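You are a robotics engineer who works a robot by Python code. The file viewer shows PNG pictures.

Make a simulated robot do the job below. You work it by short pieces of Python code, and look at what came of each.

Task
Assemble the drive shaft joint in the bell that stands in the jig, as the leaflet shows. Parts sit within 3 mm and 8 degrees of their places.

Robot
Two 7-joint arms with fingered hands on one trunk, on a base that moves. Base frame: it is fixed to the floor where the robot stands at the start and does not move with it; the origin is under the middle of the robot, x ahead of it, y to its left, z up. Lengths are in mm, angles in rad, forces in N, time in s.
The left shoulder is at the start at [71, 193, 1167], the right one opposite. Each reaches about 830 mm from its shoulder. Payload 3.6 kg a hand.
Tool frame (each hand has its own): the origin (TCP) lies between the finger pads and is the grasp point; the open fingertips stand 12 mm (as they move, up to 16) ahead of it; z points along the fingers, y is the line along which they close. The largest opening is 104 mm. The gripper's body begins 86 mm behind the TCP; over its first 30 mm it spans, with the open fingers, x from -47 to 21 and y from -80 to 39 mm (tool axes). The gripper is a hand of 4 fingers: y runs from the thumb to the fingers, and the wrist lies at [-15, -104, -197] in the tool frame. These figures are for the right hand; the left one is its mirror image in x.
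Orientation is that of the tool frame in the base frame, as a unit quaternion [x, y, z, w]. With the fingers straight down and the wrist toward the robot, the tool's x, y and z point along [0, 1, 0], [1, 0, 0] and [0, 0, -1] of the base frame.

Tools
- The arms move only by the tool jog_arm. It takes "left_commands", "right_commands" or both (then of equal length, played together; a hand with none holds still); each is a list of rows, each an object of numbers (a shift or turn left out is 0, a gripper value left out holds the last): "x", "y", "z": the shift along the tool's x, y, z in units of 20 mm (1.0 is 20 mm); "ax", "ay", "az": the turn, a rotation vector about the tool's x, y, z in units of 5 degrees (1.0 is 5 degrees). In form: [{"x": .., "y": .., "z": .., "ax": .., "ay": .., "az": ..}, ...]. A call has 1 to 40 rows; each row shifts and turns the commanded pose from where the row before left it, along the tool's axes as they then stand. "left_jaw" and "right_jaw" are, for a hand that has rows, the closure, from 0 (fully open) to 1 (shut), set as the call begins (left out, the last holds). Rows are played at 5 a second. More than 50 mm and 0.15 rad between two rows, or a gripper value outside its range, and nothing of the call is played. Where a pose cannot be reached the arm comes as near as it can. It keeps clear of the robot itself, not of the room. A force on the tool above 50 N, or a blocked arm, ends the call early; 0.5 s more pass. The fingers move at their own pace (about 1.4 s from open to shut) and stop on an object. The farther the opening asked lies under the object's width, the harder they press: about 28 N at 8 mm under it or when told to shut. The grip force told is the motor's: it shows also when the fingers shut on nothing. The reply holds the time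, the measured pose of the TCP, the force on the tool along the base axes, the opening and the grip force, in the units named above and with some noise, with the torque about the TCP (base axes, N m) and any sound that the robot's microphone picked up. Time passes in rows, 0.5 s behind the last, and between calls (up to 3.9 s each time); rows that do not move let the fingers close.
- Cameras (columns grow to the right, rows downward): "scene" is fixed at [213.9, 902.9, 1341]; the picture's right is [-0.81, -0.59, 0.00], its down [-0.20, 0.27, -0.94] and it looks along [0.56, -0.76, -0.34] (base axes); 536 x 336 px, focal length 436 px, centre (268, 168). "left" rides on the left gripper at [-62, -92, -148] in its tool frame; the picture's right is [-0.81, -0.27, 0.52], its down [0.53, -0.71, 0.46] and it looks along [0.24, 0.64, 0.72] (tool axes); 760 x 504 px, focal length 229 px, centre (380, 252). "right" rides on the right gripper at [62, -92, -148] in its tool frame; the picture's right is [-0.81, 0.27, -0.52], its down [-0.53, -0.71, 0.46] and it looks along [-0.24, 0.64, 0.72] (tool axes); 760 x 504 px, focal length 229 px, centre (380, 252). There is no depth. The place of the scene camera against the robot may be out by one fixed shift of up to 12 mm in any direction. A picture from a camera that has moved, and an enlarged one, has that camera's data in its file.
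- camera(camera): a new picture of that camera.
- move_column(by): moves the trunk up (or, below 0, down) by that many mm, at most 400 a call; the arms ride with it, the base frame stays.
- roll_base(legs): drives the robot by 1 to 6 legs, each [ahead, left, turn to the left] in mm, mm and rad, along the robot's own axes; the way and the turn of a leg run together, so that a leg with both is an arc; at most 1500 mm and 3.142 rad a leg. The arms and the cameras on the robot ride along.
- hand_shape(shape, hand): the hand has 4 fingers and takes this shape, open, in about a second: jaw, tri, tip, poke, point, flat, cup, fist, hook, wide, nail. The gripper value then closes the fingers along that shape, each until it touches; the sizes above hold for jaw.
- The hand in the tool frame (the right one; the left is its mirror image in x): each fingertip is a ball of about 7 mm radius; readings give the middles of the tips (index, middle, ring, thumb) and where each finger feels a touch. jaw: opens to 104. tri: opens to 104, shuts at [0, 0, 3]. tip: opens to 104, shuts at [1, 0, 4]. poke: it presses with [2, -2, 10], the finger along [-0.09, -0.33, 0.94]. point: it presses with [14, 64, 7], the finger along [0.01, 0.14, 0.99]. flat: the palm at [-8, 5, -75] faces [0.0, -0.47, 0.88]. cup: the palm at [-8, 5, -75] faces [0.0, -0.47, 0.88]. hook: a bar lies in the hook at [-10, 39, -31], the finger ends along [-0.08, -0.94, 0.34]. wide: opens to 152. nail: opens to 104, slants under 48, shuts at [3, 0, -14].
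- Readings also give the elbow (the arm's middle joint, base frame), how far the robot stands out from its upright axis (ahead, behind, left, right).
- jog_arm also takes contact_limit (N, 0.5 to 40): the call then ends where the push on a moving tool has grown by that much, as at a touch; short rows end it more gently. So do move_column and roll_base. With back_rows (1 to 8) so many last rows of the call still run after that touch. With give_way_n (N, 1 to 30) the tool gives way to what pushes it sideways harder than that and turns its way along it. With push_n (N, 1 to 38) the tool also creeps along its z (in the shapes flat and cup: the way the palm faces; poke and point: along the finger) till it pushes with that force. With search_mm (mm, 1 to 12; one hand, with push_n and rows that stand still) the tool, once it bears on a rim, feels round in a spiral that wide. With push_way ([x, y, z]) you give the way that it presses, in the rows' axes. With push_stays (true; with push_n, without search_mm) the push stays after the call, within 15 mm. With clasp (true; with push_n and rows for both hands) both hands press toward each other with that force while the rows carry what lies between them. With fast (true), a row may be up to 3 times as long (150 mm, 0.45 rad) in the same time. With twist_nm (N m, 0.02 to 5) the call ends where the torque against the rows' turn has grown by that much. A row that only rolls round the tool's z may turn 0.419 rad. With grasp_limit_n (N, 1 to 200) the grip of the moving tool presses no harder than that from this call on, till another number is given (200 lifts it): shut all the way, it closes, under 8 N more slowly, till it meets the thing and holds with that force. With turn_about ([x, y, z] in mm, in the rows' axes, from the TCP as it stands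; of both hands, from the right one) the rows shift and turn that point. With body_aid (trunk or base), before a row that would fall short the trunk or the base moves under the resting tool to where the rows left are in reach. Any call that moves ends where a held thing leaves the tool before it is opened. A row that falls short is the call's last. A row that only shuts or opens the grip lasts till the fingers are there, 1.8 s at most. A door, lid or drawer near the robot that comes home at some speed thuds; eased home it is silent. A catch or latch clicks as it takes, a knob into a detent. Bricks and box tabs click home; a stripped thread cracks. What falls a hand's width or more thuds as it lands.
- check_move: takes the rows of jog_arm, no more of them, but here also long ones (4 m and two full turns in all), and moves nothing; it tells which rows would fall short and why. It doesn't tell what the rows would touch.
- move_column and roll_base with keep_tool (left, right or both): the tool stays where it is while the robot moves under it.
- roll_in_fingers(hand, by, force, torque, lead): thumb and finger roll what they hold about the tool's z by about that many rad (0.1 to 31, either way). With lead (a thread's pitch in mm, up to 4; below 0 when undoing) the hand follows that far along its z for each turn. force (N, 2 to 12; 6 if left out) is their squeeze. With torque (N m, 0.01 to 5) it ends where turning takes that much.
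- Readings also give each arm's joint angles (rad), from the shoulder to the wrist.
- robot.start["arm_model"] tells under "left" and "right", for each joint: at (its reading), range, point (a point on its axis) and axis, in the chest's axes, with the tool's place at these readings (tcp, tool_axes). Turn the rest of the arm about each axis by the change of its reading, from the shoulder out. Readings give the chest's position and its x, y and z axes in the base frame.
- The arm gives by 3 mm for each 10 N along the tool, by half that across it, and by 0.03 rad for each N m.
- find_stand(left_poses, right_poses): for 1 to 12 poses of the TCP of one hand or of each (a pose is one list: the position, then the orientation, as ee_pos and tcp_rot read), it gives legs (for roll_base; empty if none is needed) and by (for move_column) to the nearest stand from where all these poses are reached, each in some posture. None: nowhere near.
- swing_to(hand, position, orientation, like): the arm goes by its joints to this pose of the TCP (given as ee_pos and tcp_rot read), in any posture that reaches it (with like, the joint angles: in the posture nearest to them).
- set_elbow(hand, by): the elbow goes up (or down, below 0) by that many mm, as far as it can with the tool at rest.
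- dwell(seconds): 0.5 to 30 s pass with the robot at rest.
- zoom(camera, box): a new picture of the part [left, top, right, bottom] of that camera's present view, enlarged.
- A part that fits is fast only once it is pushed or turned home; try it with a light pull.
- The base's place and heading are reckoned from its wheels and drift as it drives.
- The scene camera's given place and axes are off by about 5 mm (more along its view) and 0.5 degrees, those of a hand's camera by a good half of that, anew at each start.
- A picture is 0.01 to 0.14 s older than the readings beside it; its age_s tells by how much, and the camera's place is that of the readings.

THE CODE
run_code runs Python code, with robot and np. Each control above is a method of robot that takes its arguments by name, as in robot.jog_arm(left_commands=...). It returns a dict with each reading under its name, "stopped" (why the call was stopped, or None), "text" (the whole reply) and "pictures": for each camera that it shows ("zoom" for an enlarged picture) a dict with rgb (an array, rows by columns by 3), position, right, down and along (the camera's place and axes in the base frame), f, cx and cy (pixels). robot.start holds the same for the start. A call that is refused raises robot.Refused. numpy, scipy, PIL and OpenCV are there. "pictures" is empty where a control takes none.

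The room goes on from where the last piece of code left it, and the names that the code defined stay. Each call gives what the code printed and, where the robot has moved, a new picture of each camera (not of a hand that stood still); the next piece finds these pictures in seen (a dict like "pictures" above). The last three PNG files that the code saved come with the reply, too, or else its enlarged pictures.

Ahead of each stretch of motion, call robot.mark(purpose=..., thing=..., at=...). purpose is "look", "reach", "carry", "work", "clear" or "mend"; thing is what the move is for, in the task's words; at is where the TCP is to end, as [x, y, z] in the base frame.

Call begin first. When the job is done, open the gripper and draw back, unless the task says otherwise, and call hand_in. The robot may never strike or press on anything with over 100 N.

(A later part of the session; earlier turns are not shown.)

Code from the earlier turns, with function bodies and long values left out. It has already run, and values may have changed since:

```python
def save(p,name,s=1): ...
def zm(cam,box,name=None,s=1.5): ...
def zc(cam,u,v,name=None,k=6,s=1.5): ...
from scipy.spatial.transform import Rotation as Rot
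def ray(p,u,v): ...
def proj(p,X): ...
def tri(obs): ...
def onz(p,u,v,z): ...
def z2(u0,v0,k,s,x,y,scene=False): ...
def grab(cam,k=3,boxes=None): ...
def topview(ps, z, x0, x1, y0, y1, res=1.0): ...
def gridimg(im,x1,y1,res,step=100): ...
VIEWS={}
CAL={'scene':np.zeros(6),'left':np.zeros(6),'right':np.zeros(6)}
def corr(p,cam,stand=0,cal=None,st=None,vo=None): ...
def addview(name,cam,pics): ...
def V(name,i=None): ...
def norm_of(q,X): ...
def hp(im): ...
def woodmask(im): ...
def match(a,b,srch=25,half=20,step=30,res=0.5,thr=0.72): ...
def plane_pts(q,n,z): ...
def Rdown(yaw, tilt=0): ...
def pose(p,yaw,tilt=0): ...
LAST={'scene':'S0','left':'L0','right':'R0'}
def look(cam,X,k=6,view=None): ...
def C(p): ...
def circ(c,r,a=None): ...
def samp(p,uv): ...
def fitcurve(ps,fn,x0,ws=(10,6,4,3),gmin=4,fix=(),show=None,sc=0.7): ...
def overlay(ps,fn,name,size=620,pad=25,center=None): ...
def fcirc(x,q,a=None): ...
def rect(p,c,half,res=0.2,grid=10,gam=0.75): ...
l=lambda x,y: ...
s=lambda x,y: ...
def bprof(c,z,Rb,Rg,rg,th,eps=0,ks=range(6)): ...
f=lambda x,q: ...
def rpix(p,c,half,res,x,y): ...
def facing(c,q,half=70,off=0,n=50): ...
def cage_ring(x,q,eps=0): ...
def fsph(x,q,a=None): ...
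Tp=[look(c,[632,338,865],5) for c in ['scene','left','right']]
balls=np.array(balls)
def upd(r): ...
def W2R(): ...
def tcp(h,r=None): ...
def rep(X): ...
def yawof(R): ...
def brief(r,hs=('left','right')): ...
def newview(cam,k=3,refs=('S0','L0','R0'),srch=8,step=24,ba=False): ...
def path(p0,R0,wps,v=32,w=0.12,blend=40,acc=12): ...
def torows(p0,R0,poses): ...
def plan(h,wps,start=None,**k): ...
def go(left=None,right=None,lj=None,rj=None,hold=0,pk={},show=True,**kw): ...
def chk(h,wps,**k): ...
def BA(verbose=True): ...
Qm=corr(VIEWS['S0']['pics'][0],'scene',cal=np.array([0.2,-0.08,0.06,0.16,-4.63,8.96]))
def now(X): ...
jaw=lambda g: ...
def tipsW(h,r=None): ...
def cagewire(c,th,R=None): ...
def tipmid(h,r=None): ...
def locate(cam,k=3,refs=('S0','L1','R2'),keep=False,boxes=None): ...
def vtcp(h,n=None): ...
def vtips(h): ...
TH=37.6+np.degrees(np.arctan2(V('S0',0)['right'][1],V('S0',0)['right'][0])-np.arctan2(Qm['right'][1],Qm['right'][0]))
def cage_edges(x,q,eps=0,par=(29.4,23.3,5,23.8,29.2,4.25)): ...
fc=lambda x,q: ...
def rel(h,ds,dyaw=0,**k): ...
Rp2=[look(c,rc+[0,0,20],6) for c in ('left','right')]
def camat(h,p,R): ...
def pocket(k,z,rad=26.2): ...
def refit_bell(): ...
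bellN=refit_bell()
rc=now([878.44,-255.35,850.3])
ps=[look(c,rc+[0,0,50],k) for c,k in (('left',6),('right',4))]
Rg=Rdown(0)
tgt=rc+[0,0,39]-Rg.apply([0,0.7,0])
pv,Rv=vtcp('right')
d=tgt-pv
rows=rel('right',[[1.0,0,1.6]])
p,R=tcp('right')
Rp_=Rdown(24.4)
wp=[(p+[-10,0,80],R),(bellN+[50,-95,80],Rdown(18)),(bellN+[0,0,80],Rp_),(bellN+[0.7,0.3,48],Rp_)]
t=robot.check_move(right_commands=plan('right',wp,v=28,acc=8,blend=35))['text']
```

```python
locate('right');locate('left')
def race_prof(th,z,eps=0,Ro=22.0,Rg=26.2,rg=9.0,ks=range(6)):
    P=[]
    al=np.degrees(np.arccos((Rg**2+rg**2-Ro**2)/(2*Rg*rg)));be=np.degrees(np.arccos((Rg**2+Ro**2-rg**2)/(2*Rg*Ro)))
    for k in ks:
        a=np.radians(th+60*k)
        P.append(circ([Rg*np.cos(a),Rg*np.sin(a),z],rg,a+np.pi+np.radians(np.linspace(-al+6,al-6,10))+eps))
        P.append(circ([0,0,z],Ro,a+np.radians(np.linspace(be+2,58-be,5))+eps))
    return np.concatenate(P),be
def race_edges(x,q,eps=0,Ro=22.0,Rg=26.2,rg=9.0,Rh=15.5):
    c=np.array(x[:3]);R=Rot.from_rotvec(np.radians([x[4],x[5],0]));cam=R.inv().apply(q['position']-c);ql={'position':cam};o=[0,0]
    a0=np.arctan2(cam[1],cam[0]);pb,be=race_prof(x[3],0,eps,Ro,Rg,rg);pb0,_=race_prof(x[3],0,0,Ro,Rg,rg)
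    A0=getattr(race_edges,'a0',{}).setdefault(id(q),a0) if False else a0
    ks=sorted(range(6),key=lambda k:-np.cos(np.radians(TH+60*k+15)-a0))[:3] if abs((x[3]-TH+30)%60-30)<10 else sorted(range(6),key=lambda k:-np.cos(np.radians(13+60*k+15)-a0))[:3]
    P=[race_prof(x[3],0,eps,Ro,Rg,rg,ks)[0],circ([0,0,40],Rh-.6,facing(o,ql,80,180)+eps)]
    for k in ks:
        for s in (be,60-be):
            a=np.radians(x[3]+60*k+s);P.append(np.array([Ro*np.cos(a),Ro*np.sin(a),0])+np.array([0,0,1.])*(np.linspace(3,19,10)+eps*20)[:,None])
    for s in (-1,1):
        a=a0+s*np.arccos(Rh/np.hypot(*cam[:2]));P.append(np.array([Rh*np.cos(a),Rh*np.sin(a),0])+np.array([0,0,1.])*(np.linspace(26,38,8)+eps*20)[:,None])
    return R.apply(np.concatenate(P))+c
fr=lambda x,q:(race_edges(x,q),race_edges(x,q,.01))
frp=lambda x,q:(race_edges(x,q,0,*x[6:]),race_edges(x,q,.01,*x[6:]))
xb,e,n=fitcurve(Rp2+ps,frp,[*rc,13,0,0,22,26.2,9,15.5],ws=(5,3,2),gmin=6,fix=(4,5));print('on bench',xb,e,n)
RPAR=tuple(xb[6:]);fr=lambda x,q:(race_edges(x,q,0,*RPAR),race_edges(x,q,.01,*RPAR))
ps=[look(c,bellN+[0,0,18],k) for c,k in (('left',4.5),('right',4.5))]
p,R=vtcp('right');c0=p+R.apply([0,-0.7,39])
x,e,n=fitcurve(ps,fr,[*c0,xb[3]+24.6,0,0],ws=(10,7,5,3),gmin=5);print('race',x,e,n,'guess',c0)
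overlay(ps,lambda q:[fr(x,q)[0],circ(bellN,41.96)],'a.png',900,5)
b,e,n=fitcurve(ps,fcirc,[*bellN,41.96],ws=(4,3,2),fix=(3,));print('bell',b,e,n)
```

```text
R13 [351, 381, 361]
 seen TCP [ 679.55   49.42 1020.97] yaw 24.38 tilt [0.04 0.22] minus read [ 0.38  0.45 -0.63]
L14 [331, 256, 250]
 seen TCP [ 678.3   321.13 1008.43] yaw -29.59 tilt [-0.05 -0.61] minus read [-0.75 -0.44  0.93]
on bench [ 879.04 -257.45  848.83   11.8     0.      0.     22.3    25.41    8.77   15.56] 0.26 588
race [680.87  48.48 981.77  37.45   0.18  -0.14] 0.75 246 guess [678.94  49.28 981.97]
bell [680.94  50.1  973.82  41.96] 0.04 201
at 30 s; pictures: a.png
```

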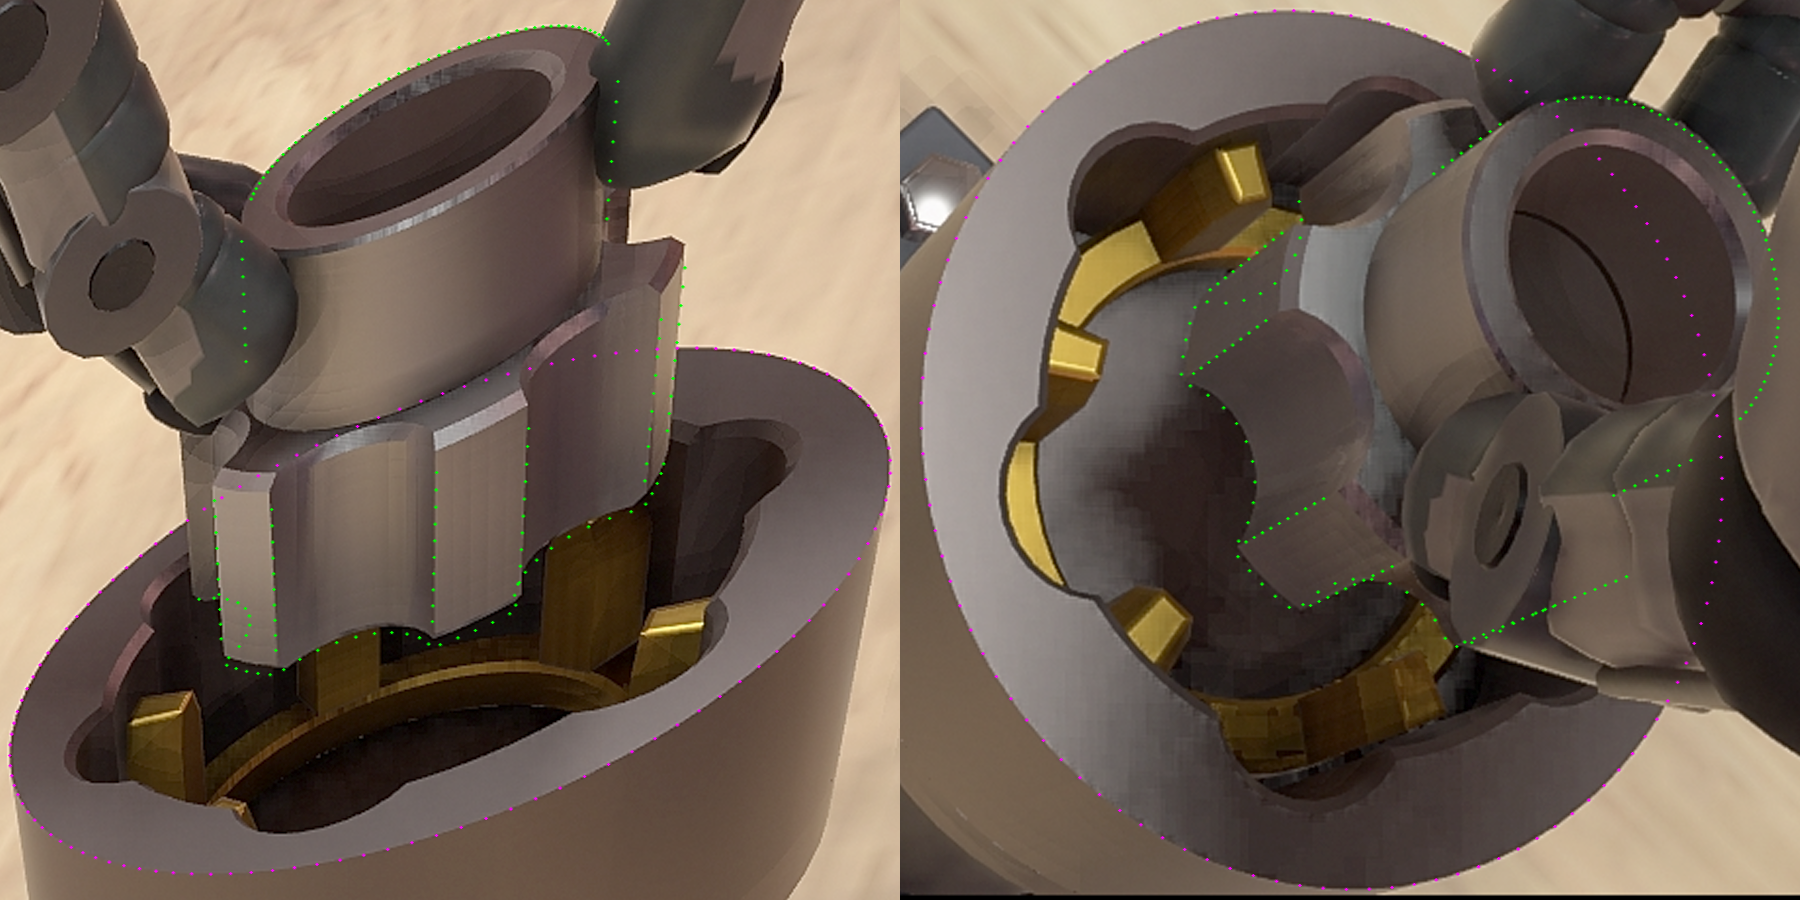

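```python
TH=37.6+np.degrees(np.arctan2(V('S0',0)['right'][1],V('S0',0)['right'][0])-np.arctan2(Qm['right'][1],Qm['right'][0]));print(TH)
pc=[look(c,bellN+[0,0,-10],k) for c,k in (('left',4.5),('right',4.5))]
xc,e,n=fitcurve(pc,fc,[*(bellN+[0,.5,-30]),7.5,0,0],ws=(6,4,3),gmin=10,fix=(2,4,5));print('cage',xc,e,n)
d=np.r_[(bellN[:2]+xc[:2])/2-x[:2],0];print(d)
r=go(right=rel('right',[d+[0,0,-4],d+[0,0,-11]],v=5,acc=3,blend=2),hold=1)
def meas_race(z):
    locate('right')
    ps=[look(c,bellN+[0,0,10],k) for c,k in (('left',4.5),('right',4.5))]
    p,R=vtcp('right');c0=p+R.apply(RACEOFF)
    x,e,n=fitcurve(ps,fr,[*c0,37.4,0,0],ws=(6,5,3),gmin=5);print('race',x,e,n,'by hand',c0)
    overlay(ps,lambda q:[fr(x,q)[0],circ(bellN,41.96)],'a.png',800,5);return x
pv,Rv=vtcp('right','R13');RACEOFF=Rv.inv().apply(x[:3]-pv)
x=meas_race(0)
```

```text
37.31072421232045
cage [680.93  50.62 943.81   7.34   0.     0.  ] 0.83 172
[0.06 1.89 0.  ]
rows 5
right t 30.7 [ 678.77   50.37 1010.7 ] yaw 24.35 z-axis [-0.1  0.3] F [0.5, -0.3, -2.0] gap 23.2 grip 15.2
   tips [[9.3, 15.7, 4.2], [-9.9, 17.6, 4.7], [-25.5, -5.6, -64.9], [0.0, -20.3, 2.5]] q [2.147, 0.419, -1.484, 2.178, -2.075, 1.473, -1.791] elbow [620.5, -296.8, 1189.3]
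   | right_touch: [[6.1, 12.7, 4.2], [-6.8, 14.0, 4.0], -, [-0.9, -16.5, 3.1]]
   | right joints allow a turn about the tool's z of: [5.585, -0.873]
R15 [334, 375, 337]
 seen TCP [ 679.76   49.62 1010.44] yaw 24.38 tilt [-0.1   0.36] minus read [ 0.99 -0.75 -0.26]
race [680.34  50.25 970.58  37.47   0.68   1.35] 0.32 258 by hand [680.99  48.78 971.23]
at 31 s; pictures: scene, right, a.png
```

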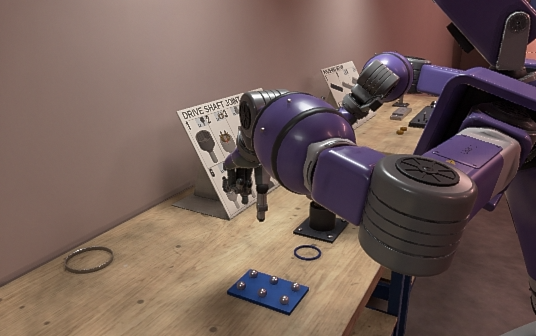

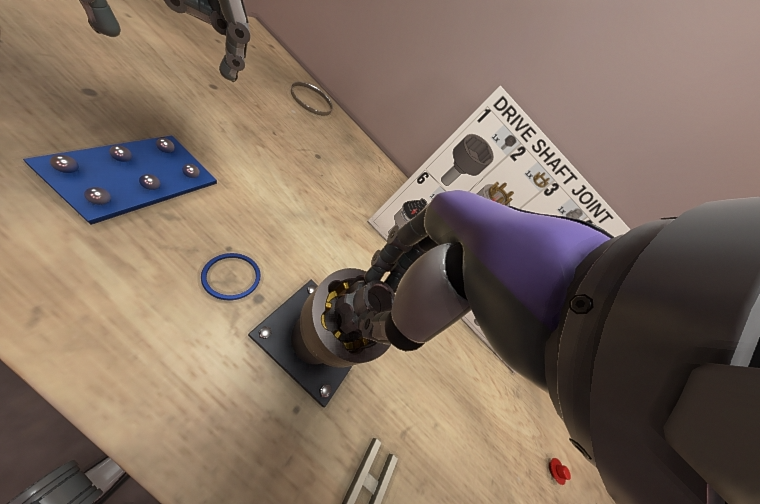

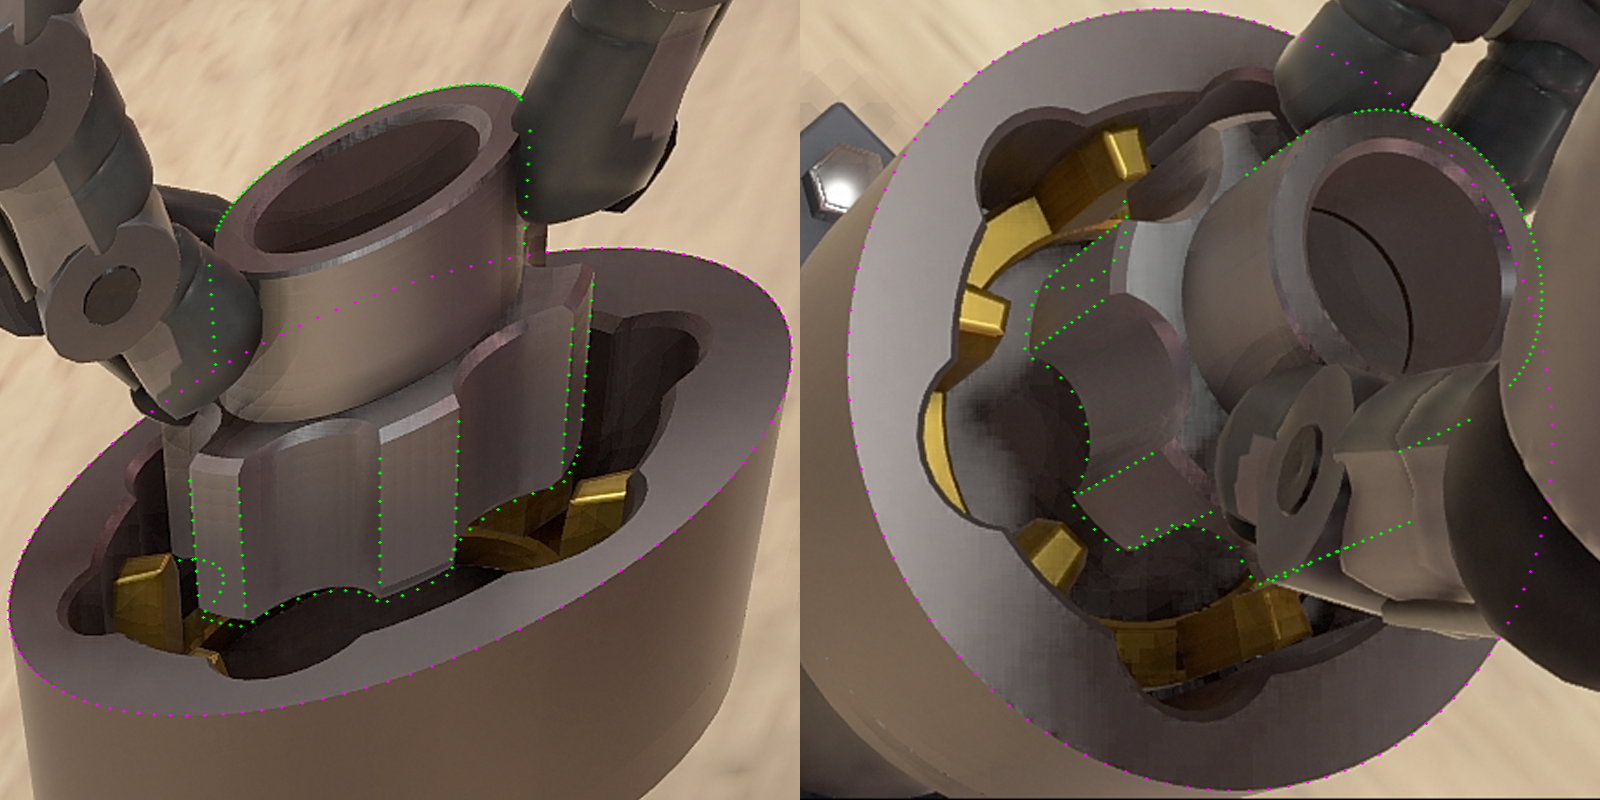

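```python
MOUNT={}
for h in ('left','right'):
    ts=[];Rs=[]
    L_=[(robot.start['pictures'][h],robot.start)]*3+[(v['pics'][0],v['st']) for v in VIEWS.values() if v['cam']==h and 'st' in v]
    for p,st in L_:
        R=Rot.from_quat(st[h+'_tcp_rot']);ts.append(R.inv().apply(p['position']-np.array(st[h+'_ee_pos'])));Rs.append(R.inv()*Rot.from_matrix(np.stack([p['right'],p['down'],p['along']],1)))
    print(h,np.array(ts).round(1).tolist());MOUNT[h]=[np.mean(ts,0),Rot.concatenate(Rs).mean()]
    print(MOUNT[h][0],MOUNT[h][1].as_matrix().T.round(4).tolist())
def vtcp(h,n=None):
    n=n or LAST[h];b=V(n,0);Rc=Rot.from_matrix(np.stack([b['right'],b['down'],b['along']],1))
    t,Rm=MOUNT[h];t=t+Rm.apply(CAL[h][3:]);Rm=Rm*Rot.from_rotvec(np.radians(CAL[h][:3]))
    R=Rc*Rm.inv();return b['position']-R.apply(t),R
print(vtcp('right','R13')[0],vtcp('right','R15')[0])
r=go(right=rel('right',[[0.3,0.2,-3],[0.3,0.2,-29]],v=4,acc=3,blend=1),contact_limit=5)
```

```text
left [[-61.2, -91.0, -148.1], [-61.2, -91.0, -148.1], [-61.2, -91.0, -148.1], [-62.4, -91.5, -147.8], [-62.4, -91.8, -148.4], [-61.4, -92.0, -148.0], [-61.3, -92.4, -147.9], [-60.3, -91.6, -148.2], [-60.2, -91.2, -148.5]]
[ -61.28  -91.5  -148.13] [[-0.8104, -0.2739, 0.5179], [0.5323, -0.7136, 0.4555], [0.2448, 0.6448, 0.7241]]
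right [[61.5, -92.7, -147.7], [61.5, -92.7, -147.7], [61.5, -92.7, -147.7], [61.2, -92.9, -148.8], [61.1, -93.5, -147.3], [61.0, -92.2, -148.5], [61.0, -92.5, -148.2], [62.8, -92.5, -147.3]]
[  61.45  -92.7  -147.88] [[-0.8103, 0.2757, -0.517], [-0.5331, -0.7131, 0.4553], [-0.2432, 0.6446, 0.7249]]
[ 680.02   49.14 1021.35] [ 679.79   50.83 1010.19]
rows 9
right t 32.8 [680.57  52.27 983.6 ] yaw 24.35 z-axis [0.1 0.4] F [-0.4, -0.2, 1.9] gap 23.2 grip 14.8
   tips [[9.3, 15.7, 4.2], [-9.5, 16.6, 3.8], [-24.6, -4.4, -66.5], [-1.0, -21.8, 3.6]] q [2.096, 0.421, -1.532, 2.183, -2.157, 1.449, -1.773] elbow [617.4, -297.1, 1170.4]
   | right_touch: [[5.3, 11.7, 3.9], [-7.9, 12.8, 3.4], -, [-1.3, -16.9, 2.8]]
   | right joints allow a turn about the tool's z of: [5.585, -0.873]
at 33 s; pictures: scene, right
```

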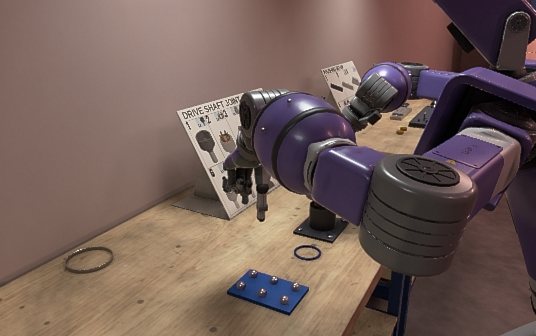

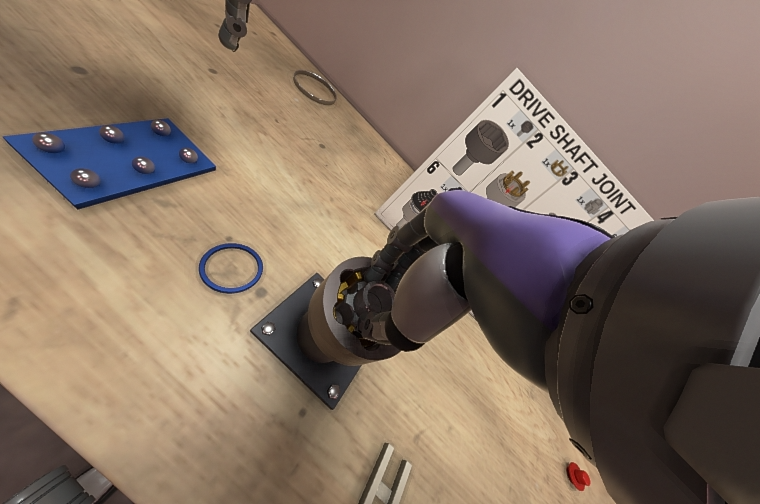

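```python
def race_top(x,q,eps=0):
    c=np.array(x[:3]);cam=q['position']-c;ql={'position':cam};o=[0,0];a0=np.arctan2(cam[1],cam[0])
    ks=sorted(range(6),key=lambda k:-np.cos(np.radians(TH+60*k+15)-a0))[:3]
    P=[race_prof(x[3],22,eps,RPAR[0]-1,RPAR[1],RPAR[2]+1,ks)[0],circ([0,0,40],RPAR[3]-.6,facing(o,ql,80,180)+eps),circ([0,0,40],11.9,facing(o,ql,70)+eps)]
    return np.concatenate(P)+c
frt=lambda x,q:(race_top(x,q),race_top(x,q,.01))
xt,e,n=fitcurve(Rp2,frt,xb[:4],ws=(4,3,2),gmin=5);print('bench check',xt-xb[:4],e)
locate('right');locate('left')
ps=[look(c,bellN+[0,0,0],k) for c,k in (('left',4.5),('right',4.5))]
x,e,n=fitcurve(ps,frt,[*(bellN+[0.5,1,-30]),37.4],ws=(8,5,3),gmin=5);print('race',x,x[:3]-bellN,e,n)
xc,e,n=fitcurve(ps,fc,[*(bellN+[0,.5,-30]),7.5,0,0],ws=(6,4,3),gmin=14,fix=(2,4,5));print('cage',xc,e,n)
overlay(ps,lambda q:[frt(x,q)[0],circ(bellN,41.96)],'a.png',900,5)
```

```text
bench check [ 0.18 -0.09 -0.25 -1.76] 0.26
R16 [335, 345, 351]
 seen TCP [680.81  51.39 982.89] yaw 24.44 tilt [0.14 0.3 ] minus read [ 0.25 -0.88 -0.71]
L17 [319, 249, 238]
 seen TCP [ 678.63  321.97 1008.75] yaw -29.66 tilt [-0.15 -0.52] minus read [-0.22  0.51  1.05]
race [681.71  50.4  943.93  35.97] [  0.77   0.27 -29.88] 0.28 235
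cage [680.89  50.49 943.81   6.66   0.     0.  ] 0.98 108
at 33 s; pictures: a.png
```

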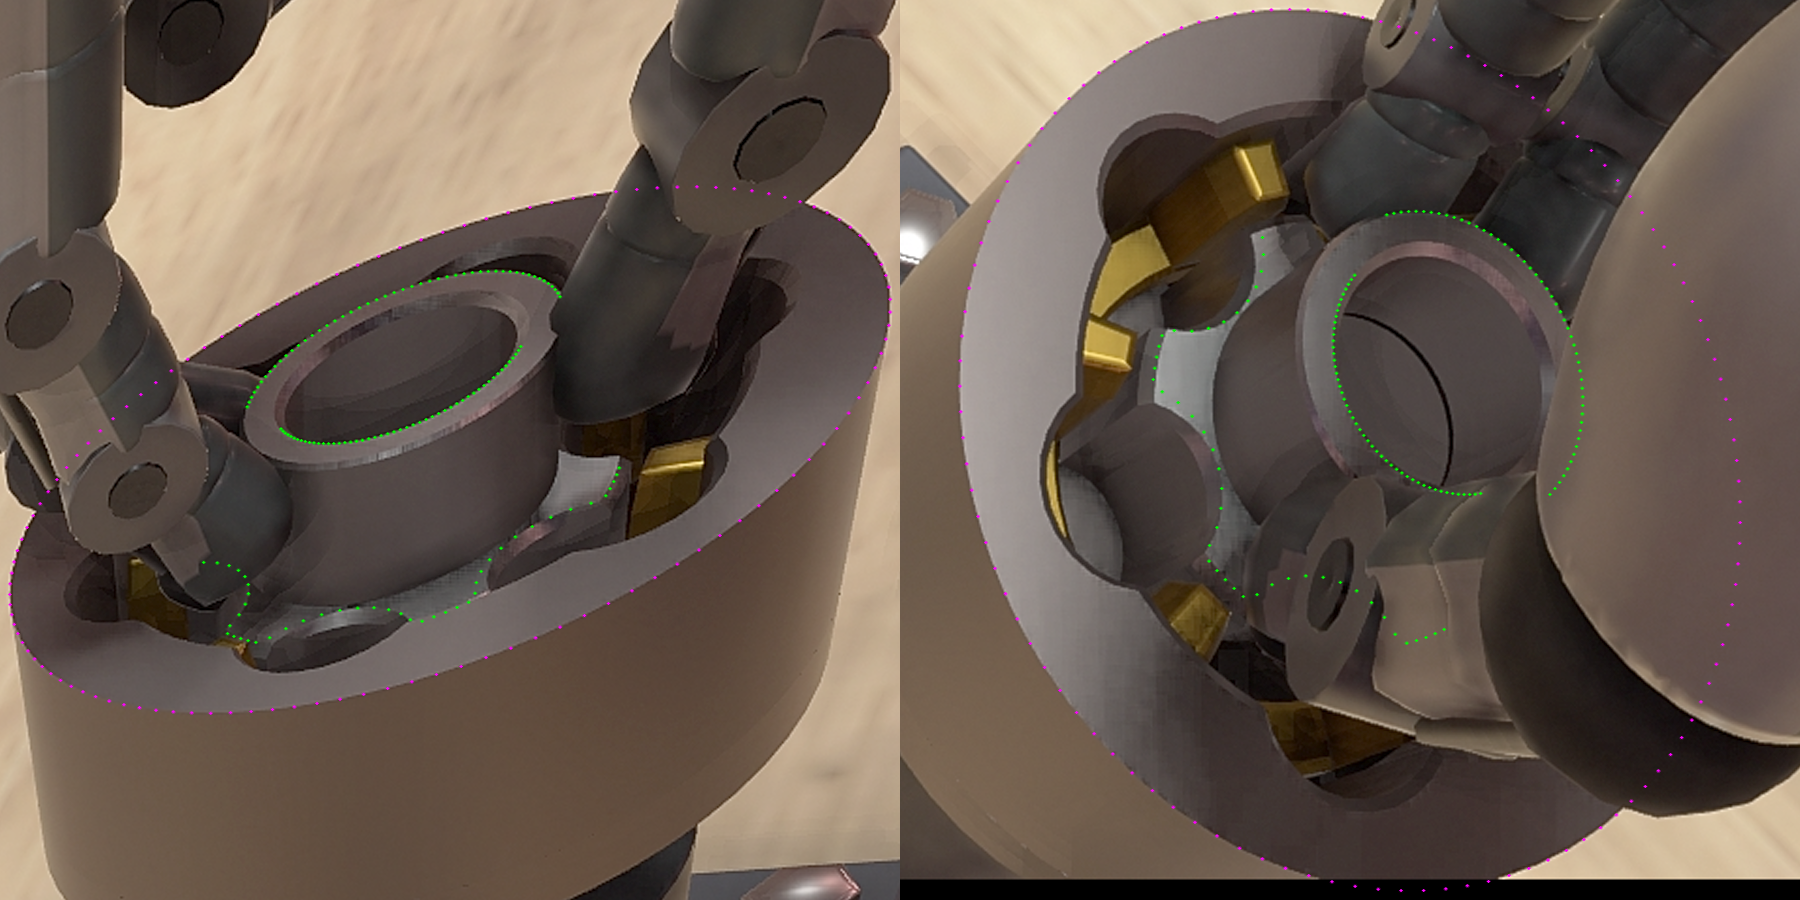

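```python
def race_top2(x,q,eps=0):
    c=np.array(x[:3]);R=Rot.from_rotvec(np.radians([x[4],x[5],0]));cam=q['position']-c;ql={'position':cam};o=[0,0];a0=np.arctan2(cam[1],cam[0])
    P=[race_top([*c,x[3]],q,eps)-c]
    for s in (-1,1):
        a=a0+s*np.arccos(RPAR[3]/np.hypot(*cam[:2]));P.append(np.array([RPAR[3]*np.cos(a),RPAR[3]*np.sin(a),0])+np.array([0,0,1.])*(np.linspace(24,38,14)+eps*20)[:,None])
    P.append(circ([0,0,22],RPAR[3],facing(o,ql,80)+eps))
    return R.apply(np.concatenate(P))+c
frt2=lambda x,q:(race_top2(x,q),race_top2(x,q,.01))
xt,e,n=fitcurve(Rp2,frt2,[*xb[:4],0,0],ws=(4,3,2),gmin=5);print('bench check',xt-xb[:6],e)
x2,e,n=fitcurve(ps,frt2,[*x,0,0],ws=(6,5,3),gmin=5);print('race',x2,x2[:3]-bellN,e,n)
save(np.concatenate([rect(p,bellN+[0,0,-8],40,0.1,grid=0,gam=.6) for p in ps],1),'a.png')
```

```text
bench check [ 0.3  -0.13 -0.23 -1.61 -0.09 -0.2 ] 0.27
race [682.02  50.06 943.84  35.42  -0.24  -0.31] [  1.09  -0.07 -29.98] 0.49 332
at 33 s; pictures: a.png
```

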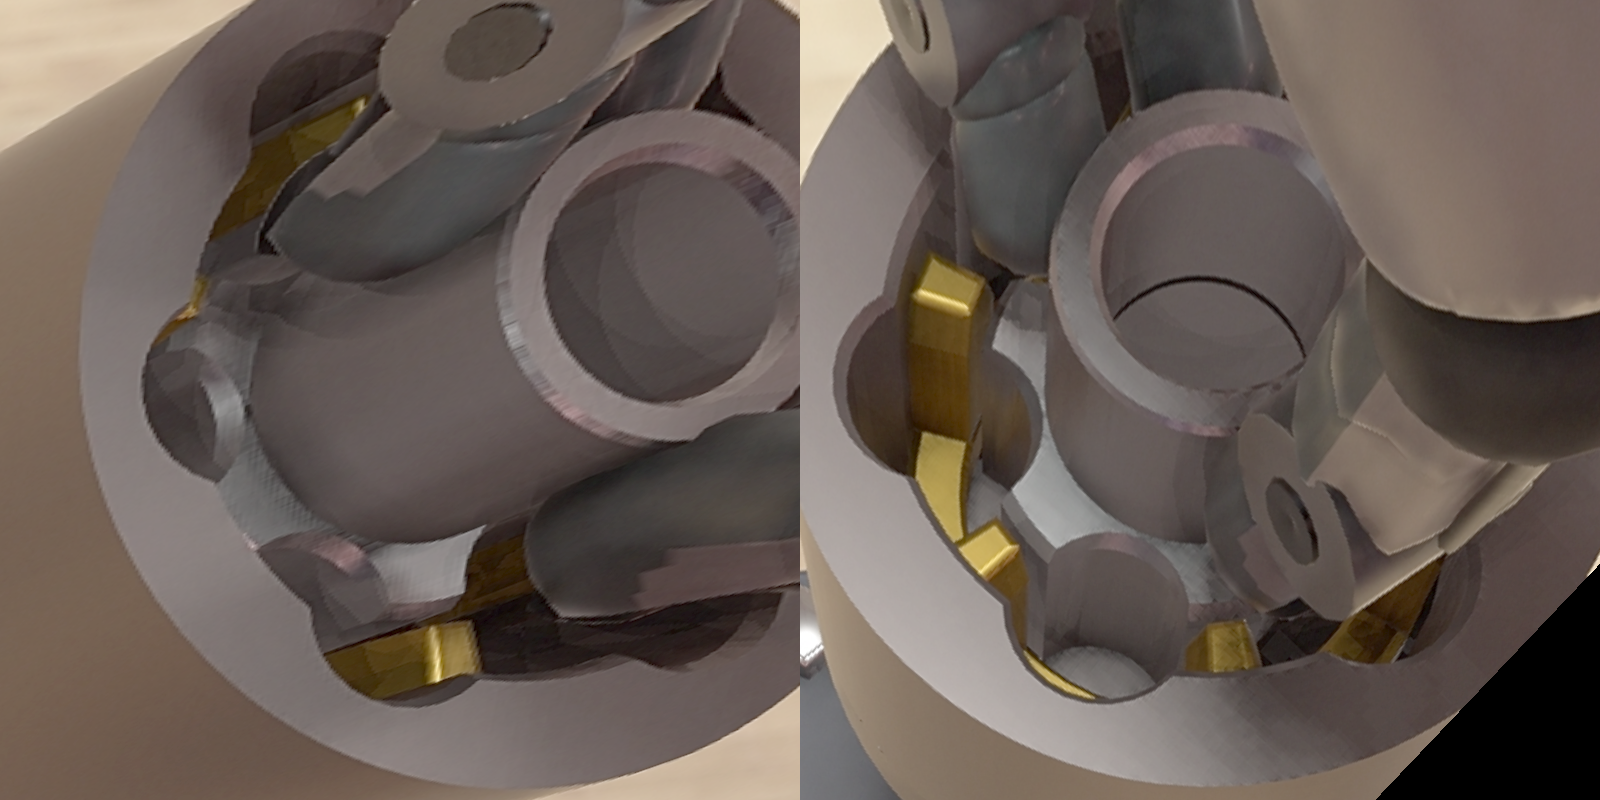

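```python
r=go(right=rel('right',[[-0.6,-0.1,0.7]]),hold=1)
locate('right')
ps=[look(c,bellN+[0,0,0],k) for c,k in (('left',4.5),('right',4.5))]
x,e,n=fitcurve(ps,frt,[*(bellN+[0.3,0.2,-30]),36],ws=(5,4,3),gmin=5);print('race',x,x[:3]-bellN,e,n)
if np.hypot(*(x[:2]-bellN[:2]-[.18,-.09]))<0.6:
    robot.mark(purpose='clear',thing='inner race',at=rep(tcp('right')[0]))
    r=go(right=[{'x':0}],rj=jaw(33))
    ps=[look(c,bellN+[0,0,0],k) for c,k in (('left',4.5),('right',4.5))]
    x,e,n=fitcurve(ps,frt,x,ws=(5,4,3),gmin=5);print('race',x,x[:3]-bellN,e,n)
overlay(ps,lambda q:[frt(x,q)[0],circ(bellN,41.96)],'a.png',700,5)
```

```text
rows 2
right t 33.2 [680.17  52.17 983.1 ] yaw 24.35 z-axis [-0.1  0.3] F [0.6, 0.8, 1.3] gap 23.3 grip 14.8
   tips [[9.3, 15.7, 4.2], [-9.5, 16.6, 3.8], [-24.6, -4.4, -66.5], [0.4, -20.8, 3.5]] q [2.096, 0.421, -1.532, 2.187, -2.155, 1.45, -1.772] elbow [617.4, -297.1, 1170.4]
   | right_touch: [[5.7, 12.1, 3.9], [-7.1, 12.6, 2.6], -, [0.9, -17.2, 2.5]]
   | right joints allow a turn about the tool's z of: [5.585, -0.873]
R18 [337, 346, 347]
 seen TCP [680.15  50.89 983.02] yaw 24.42 tilt [0.1  0.25] minus read [-0.02 -1.28 -0.08]
race [680.86  49.9  944.22  35.84] [ -0.07  -0.23 -29.6 ] 0.26 231
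rows 1
right t 34.7 [680.87  52.47 982.1 ] yaw 24.35 z-axis [-0.1  0.3] F [-1.4, -0.4, -0.2] gap 33.4 grip 0.1
   tips [[9.1, 23.1, 4.0], [-8.7, 22.4, 3.1], [-24.1, -6.4, -62.3], [0.0, -24.4, 3.0]] q [2.094, 0.421, -1.532, 2.187, -2.157, 1.45, -1.77] elbow [617.4, -297.1, 1170.4]
   | left_mean force: [-0.02, 0.02, -0.11]
   | right_mean force: [-0.05, 0.08, 0.4]
   | right_touch: [[13.0, 26.6, 9.5], [-12.3, 28.0, 8.0], -, -]
   | right joints allow a turn about the tool's z of: [5.585, -0.873]
race [680.81  50.48 944.34  37.08] [ -0.13   0.35 -29.47] 0.34 181
at 35 s; pictures: scene, right, a.png
```

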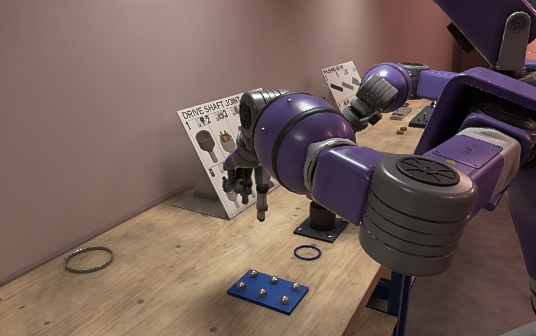

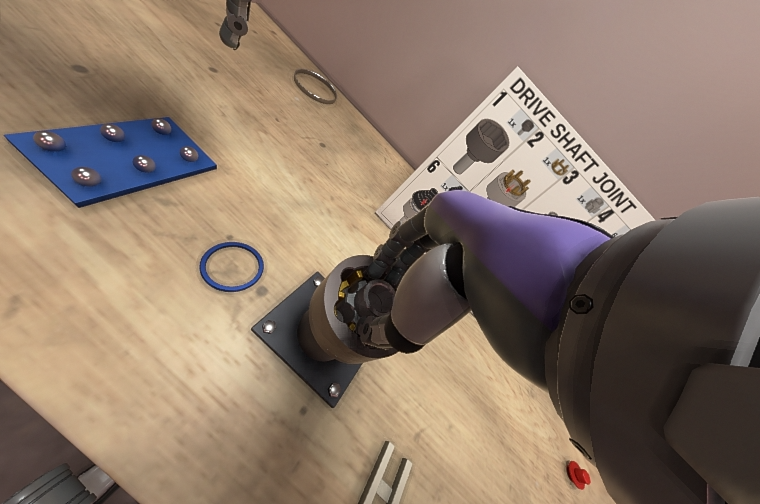

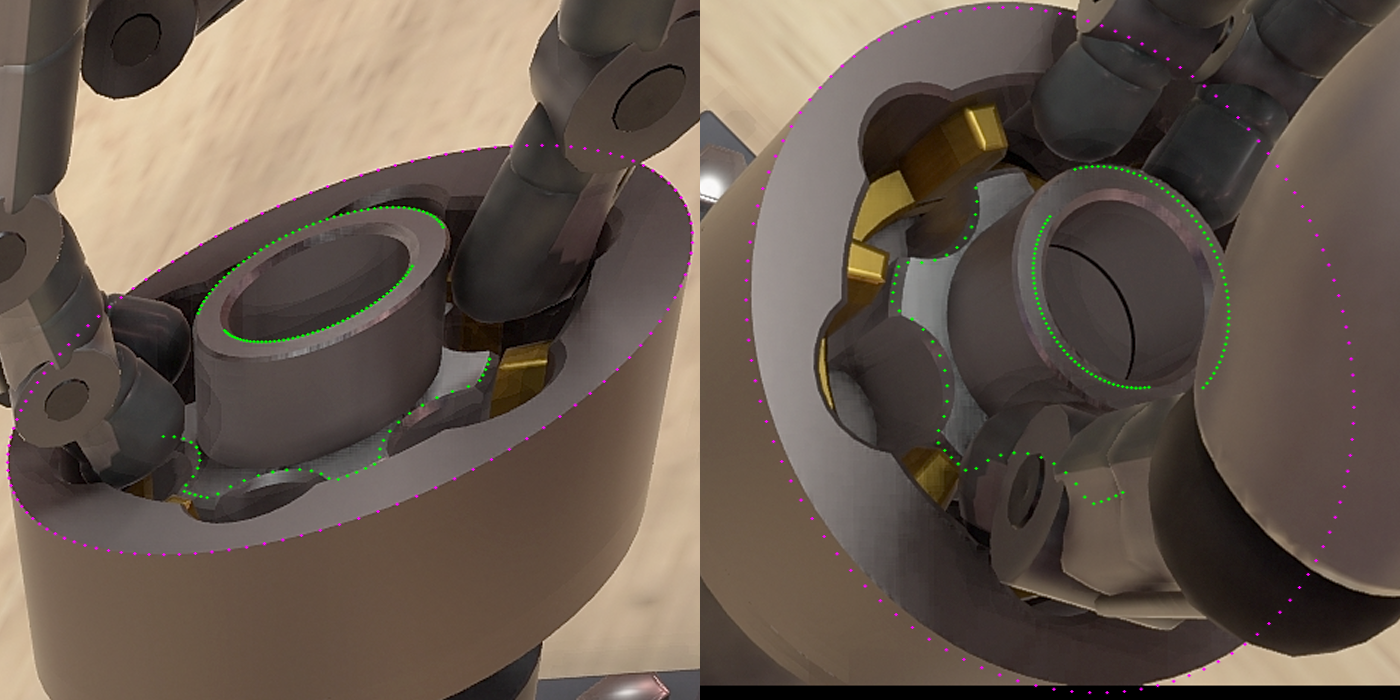

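```python
locate('left');locate('right')
BA(1);bellN=refit_bell()
TH=37.6+np.degrees(np.arctan2(V('S0',0)['right'][1],V('S0',0)['right'][0])-np.arctan2(Qm['right'][1],Qm['right'][0]))
def ftop(x,q): return fsph(x,q,np.radians(np.linspace(-5,185,50)))
ballsN=np.array([now([*bb_[:2],863.8]) for bb_ in balls])
Tq=[look('left',ballsN.mean(0),3.5),look('right',ballsN.mean(0),3)]
print(ftop([*ballsN[0],8.5],C(Tq[0]))[0][25]-ballsN[0])
BF=[]
for b_ in ballsN:
    x,e,n=fitcurve(Tq+Tp,ftop,[*b_,8.5],ws=(5,3,2));print(x,e,n);BF.append(x)
BF=np.array(BF)
overlay(Tq,lambda q:[fsph(b,q)[0] for b in BF],'a.png',900)
```

```text
L19 [300, 241, 228]
 seen TCP [ 678.68  321.9  1008.7 ] yaw -29.66 tilt [-0.16 -0.52] minus read [-0.27  0.54  1.1 ]
R20 [338, 344, 354]
 seen TCP [679.7   50.73 982.08] yaw 24.41 tilt [0.05 0.24] minus read [-1.16 -1.75 -0.02]
z 848.56 +- 1.64 scale 1.0019
scene [ 0.2   0.19  0.16 -5.42 -4.36 10.79] +- [0.   0.04 0.02 0.64 1.55 0.72]
left [ 0.17  0.03  0.18 -0.06  0.51 -1.39] +- [0.02 0.02 0.03 0.87 0.78 1.2 ]
right [-0.17  0.26  0.32  0.45 -1.7   4.92] +- [0.02 0.02 0.02 0.88 0.78 1.2 ]
{1: array([-1.87,  0.47,  0.12])}
bell [681.23  48.71 973.63  42.01] 0.02 355
[7.92 0.54 3.04]
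[682.13 318.68 861.97   8.63] 0.02 248
[637.45 313.04 861.83   8.65] 0.09 247
[592.8  307.36 861.84   8.63] 0.11 244
[676.46 363.39 861.96   8.62] 0.02 247
[631.76 357.68 861.93   8.65] 0.19 247
[587.08 352.02 861.96   8.62] 0.07 244
at 35 s; pictures: a.png
```

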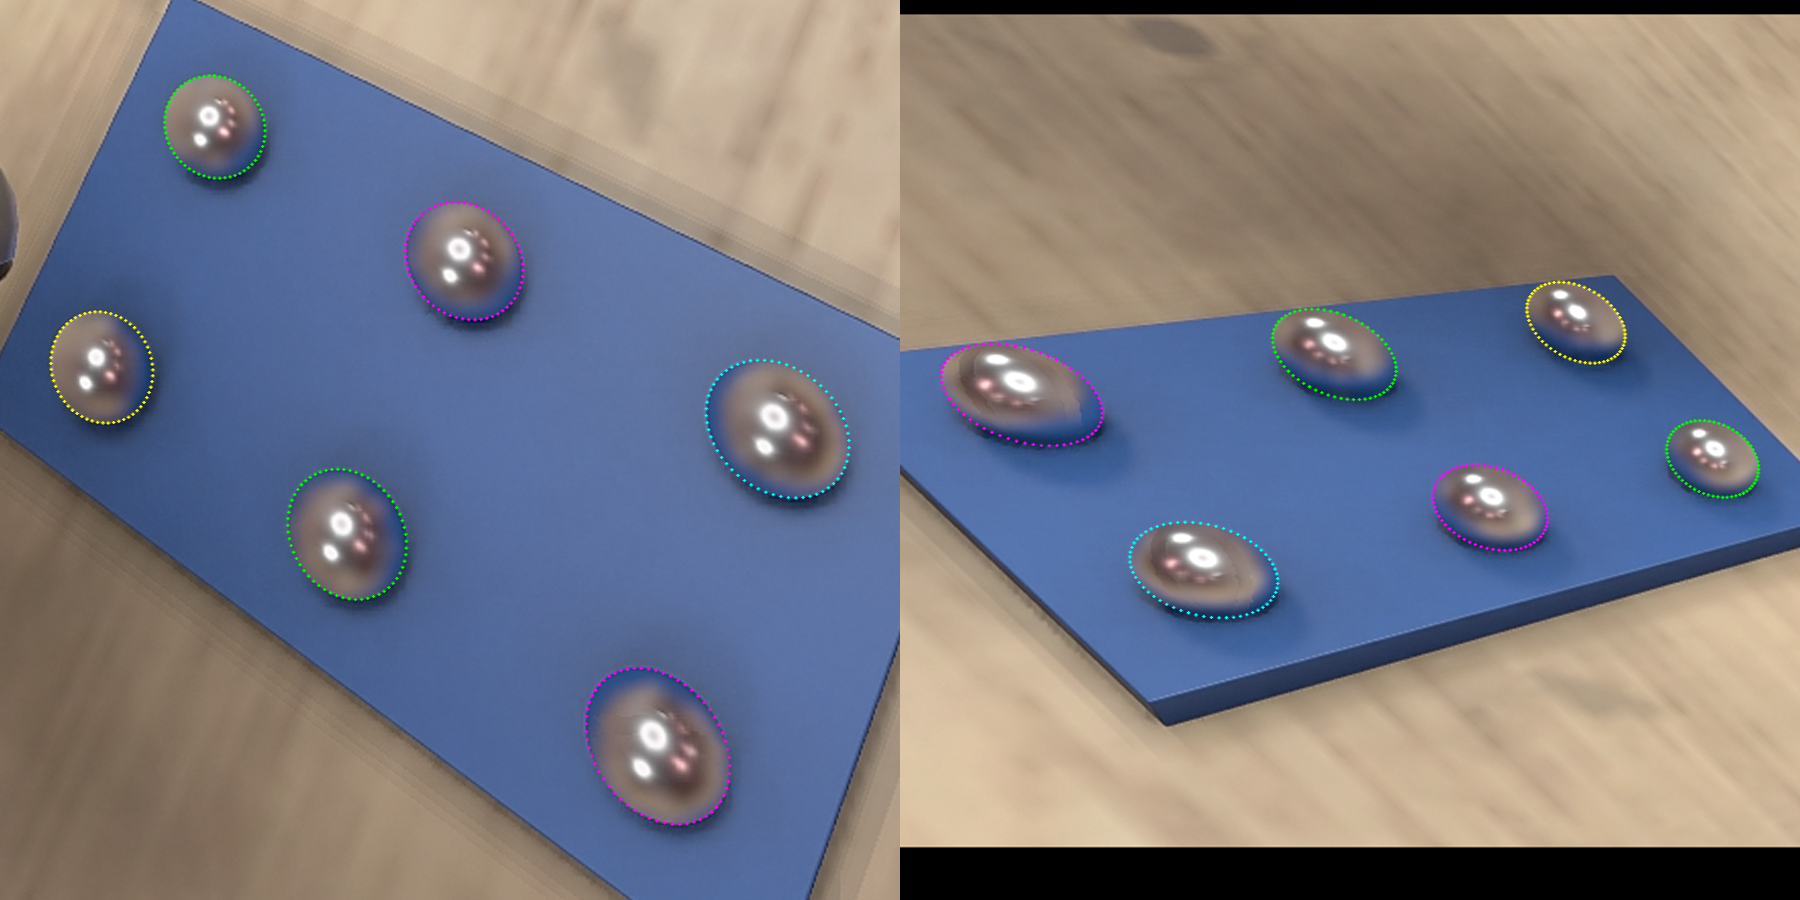

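```python
def tray_edge(x,q,eps=0):
    a=np.radians(x[3]);e=np.array([np.cos(a),np.sin(a),0]);t=np.array([-e[1],e[0],0]);c=np.array(x[:3]);s=np.linspace(-.9,.9,25)[:,None]+eps
    return np.concatenate([c+e*x[4]+t*x[5]*s,c-e*x[4]+t*x[5]*s,c+t*x[5]+e*x[4]*s,c-t*x[5]+e*x[4]*s])
xt,e,n=fitcurve(Tp+Tq,lambda x,q:(tray_edge(x,q),tray_edge(x,q,.01)),[*BF[:,:2].mean(0),856,7.3,65,42.5],ws=(8,5,3,2));print('tray',xt,e,n)
overlay(Tp,lambda q:[tray_edge(xt,q)],'a.png',500)
CMD={h:tcp(h) for h in ('left','right')}
def apply_rows(p,R,rows):
    for w in rows:
        p=p+R.apply(20*np.array([w.get(k,0) for k in 'xyz']));R=R*Rot.from_rotvec(np.radians(5*np.array([w.get(k,0) for k in ('ax','ay','az')])))
    return p,R
def go(left=None,right=None,lj=None,rj=None,hold=0,pk={},show=True,lag={},**kw):
    rows={}
    for h,w_ in (('left',left),('right',right)):
        if w_ is not None: rows[h]=[{'x':0}]*lag.get(h,0)+(w_ if (len(w_) and isinstance(w_[0],dict)) else plan(h,w_,start=CMD[h],**pk))
    n=max(len(v) for v in rows.values())+hold
    a={h+'_commands':v+[{'x':0}]*(n-len(v)) for h,v in rows.items()}
    if lj is not None:a['left_jaw']=float(lj)
    if rj is not None:a['right_jaw']=float(rj)
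    r=upd(robot.jog_arm(**a,**kw))
    for h,v in rows.items():
        p,R=apply_rows(*CMD[h],v);pm,Rm=tcp(h);e=pm-p
        if show: print(h,'read-cmd',e)
        if r.get('stopped') or np.linalg.norm(e)>4 or 'push_n' in kw: CMD[h]=(pm,Rm)
        else: CMD[h]=(p+0.25*e,R*Rot.from_rotvec(0.25*(R.inv()*Rm).as_rotvec()))
    if show: print('rows',n);brief(r,list(rows))
    return r
ZG=xt[2]+12.5;print('grasp z',ZG)
p,R=tcp('right')
robot.mark(purpose='reach',thing='ball 1',at=rep([*BF[0][:2],ZG]))
r=go(right=[(p+[0,0,60],R),([675,-225,1050],Rdown(35))],left=[([*BF[0][:2],ZG+60],Rdown(-45)),([*BF[0][:2],ZG+20],None)],lj=jaw(30),pk=dict(v=28,acc=9,blend=25),hold=1)
```

```text
tray [634.64 335.27 856.31   7.27  64.88  41.97] 0.24 495
grasp z 868.8085527895109
left read-cmd [1.45 1.09 0.39]
right read-cmd [1.28 0.45 2.5 ]
rows 16
left t 38.1 [683.58 319.76 889.2 ] yaw -45.22 z-axis [-0.   0.4] F [0.6, 0.1, 0.0] gap 29.1 grip 0.0
   tips [[0.5, 22.8, 4.5], [9.7, -3.7, -46.9], [25.0, -7.3, -54.6], [0.0, -22.9, 3.6]] q [-0.932, 1.597, 1.155, 1.997, 1.745, -0.728, -0.478] elbow [360.9, 499.0, 1158.3]
right t 38.1 [ 676.28 -224.55 1052.5 ] yaw 35.09 z-axis [0.3 0.1] F [-0.6, -0.3, -0.3] gap 34.0 grip 0.2
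   tips [[8.7, 24.2, 4.2], [-9.1, 24.0, 4.2], [-24.8, -7.5, -55.5], [0.0, -24.4, 3.0]] q [2.049, 1.401, -1.246, 2.272, -1.552, 1.185, -2.847] elbow [402.7, -496.9, 1177.6]
   | left joints allow a turn about the tool's z of: [2.967, -2.793]
   | right joints allow a turn about the tool's z of: [5.934, 0.0]
at 38 s; pictures: scene, right, left, a.png
```

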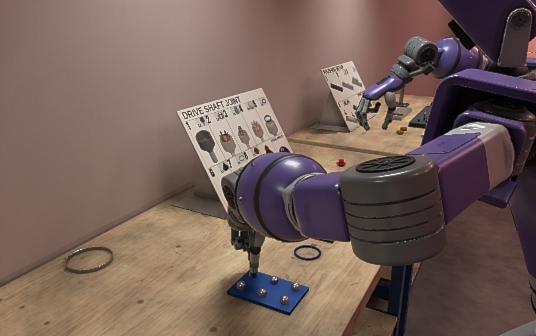

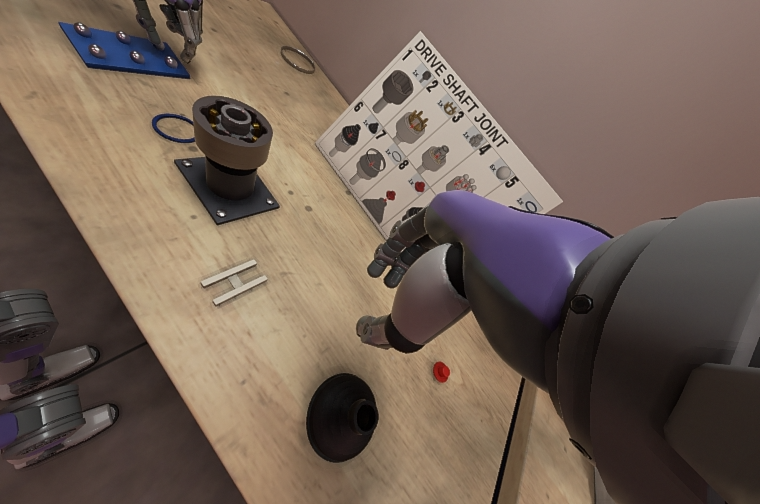

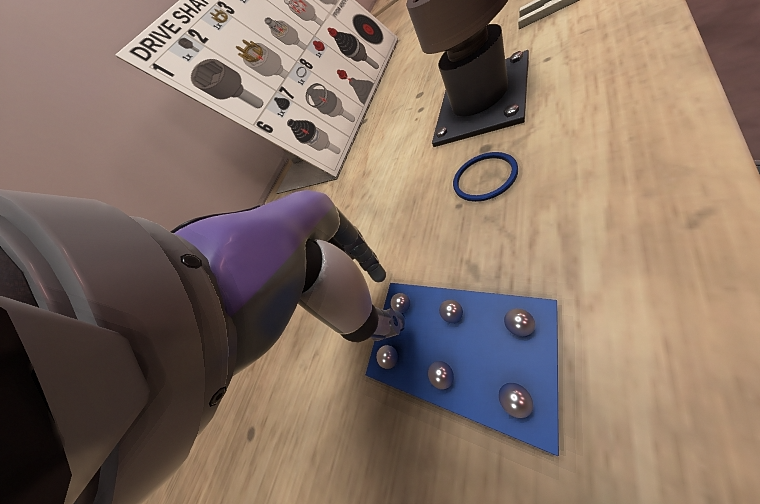

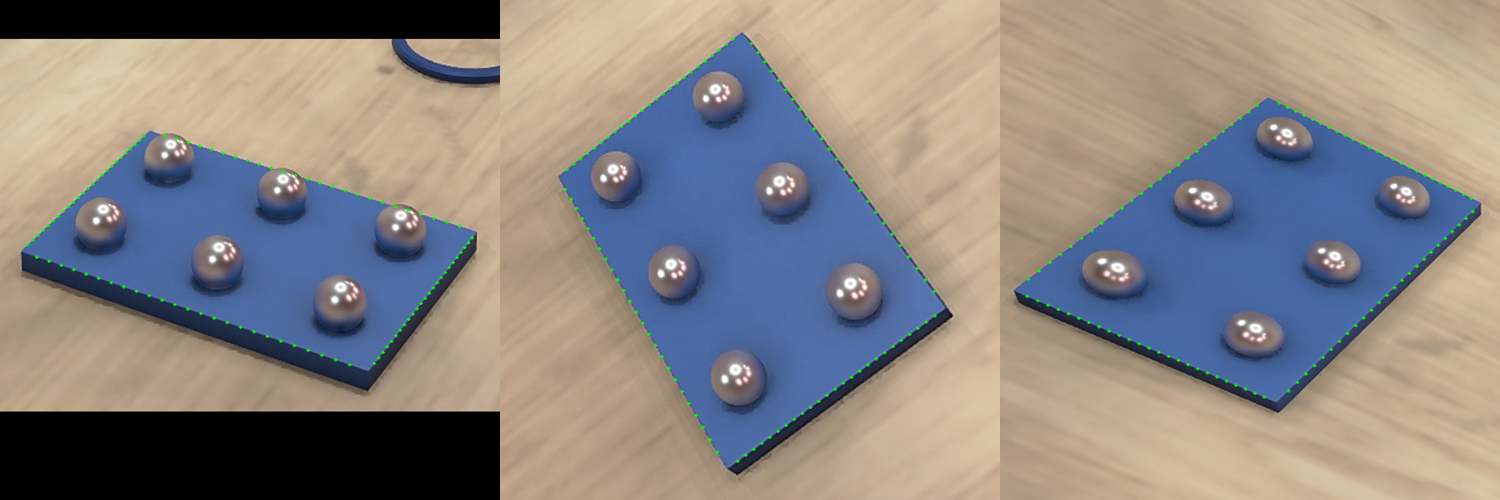

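```python
locate('left');locate('right')
pb=look('right',bellN,5)
x,e,n=fitcurve([pb],frt,[*(bellN+[0,0,-30]),36.5],ws=(5,4,3),gmin=5,fix=(2,));print('race',x,x[:3]-bellN,e,n)
overlay([pb],lambda q:[frt(x,q)[0],circ(bellN,42)],'b.png',800,5)
tw=vtips('left');print(tw[[0,3]],tw[[0,3]].mean(0)-BF[0][:3])
ps=[look(c,BF[0][:3]+[0,0,12],6) for c in ('scene','left','right')]
overlay(ps,lambda q:[np.concatenate([fsph([*tw[i],7],q)[0] for i in (0,3)]),fsph(BF[0],q)[0]],'a.png',600)
```

```text
L21 [211, 180, 181]
 seen TCP [683.23 321.12 889.29] yaw -45.20 tilt [-0.09  0.34] minus read [-0.35  1.36  0.09]
R22 [421, 291, 438]
 seen TCP [ 674.29 -225.82 1051.67] yaw 34.98 tilt [0.22 0.05] minus read [-1.99 -1.27 -0.83]
race [681.45  48.48 943.63  35.69] [  0.22  -0.23 -30.  ] 0.28 133
[[699.64 305.33 884.68]
 [667.09 337.39 885.81]] [ 1.24  2.68 23.28]
at 38 s; pictures: b.png, a.png
```

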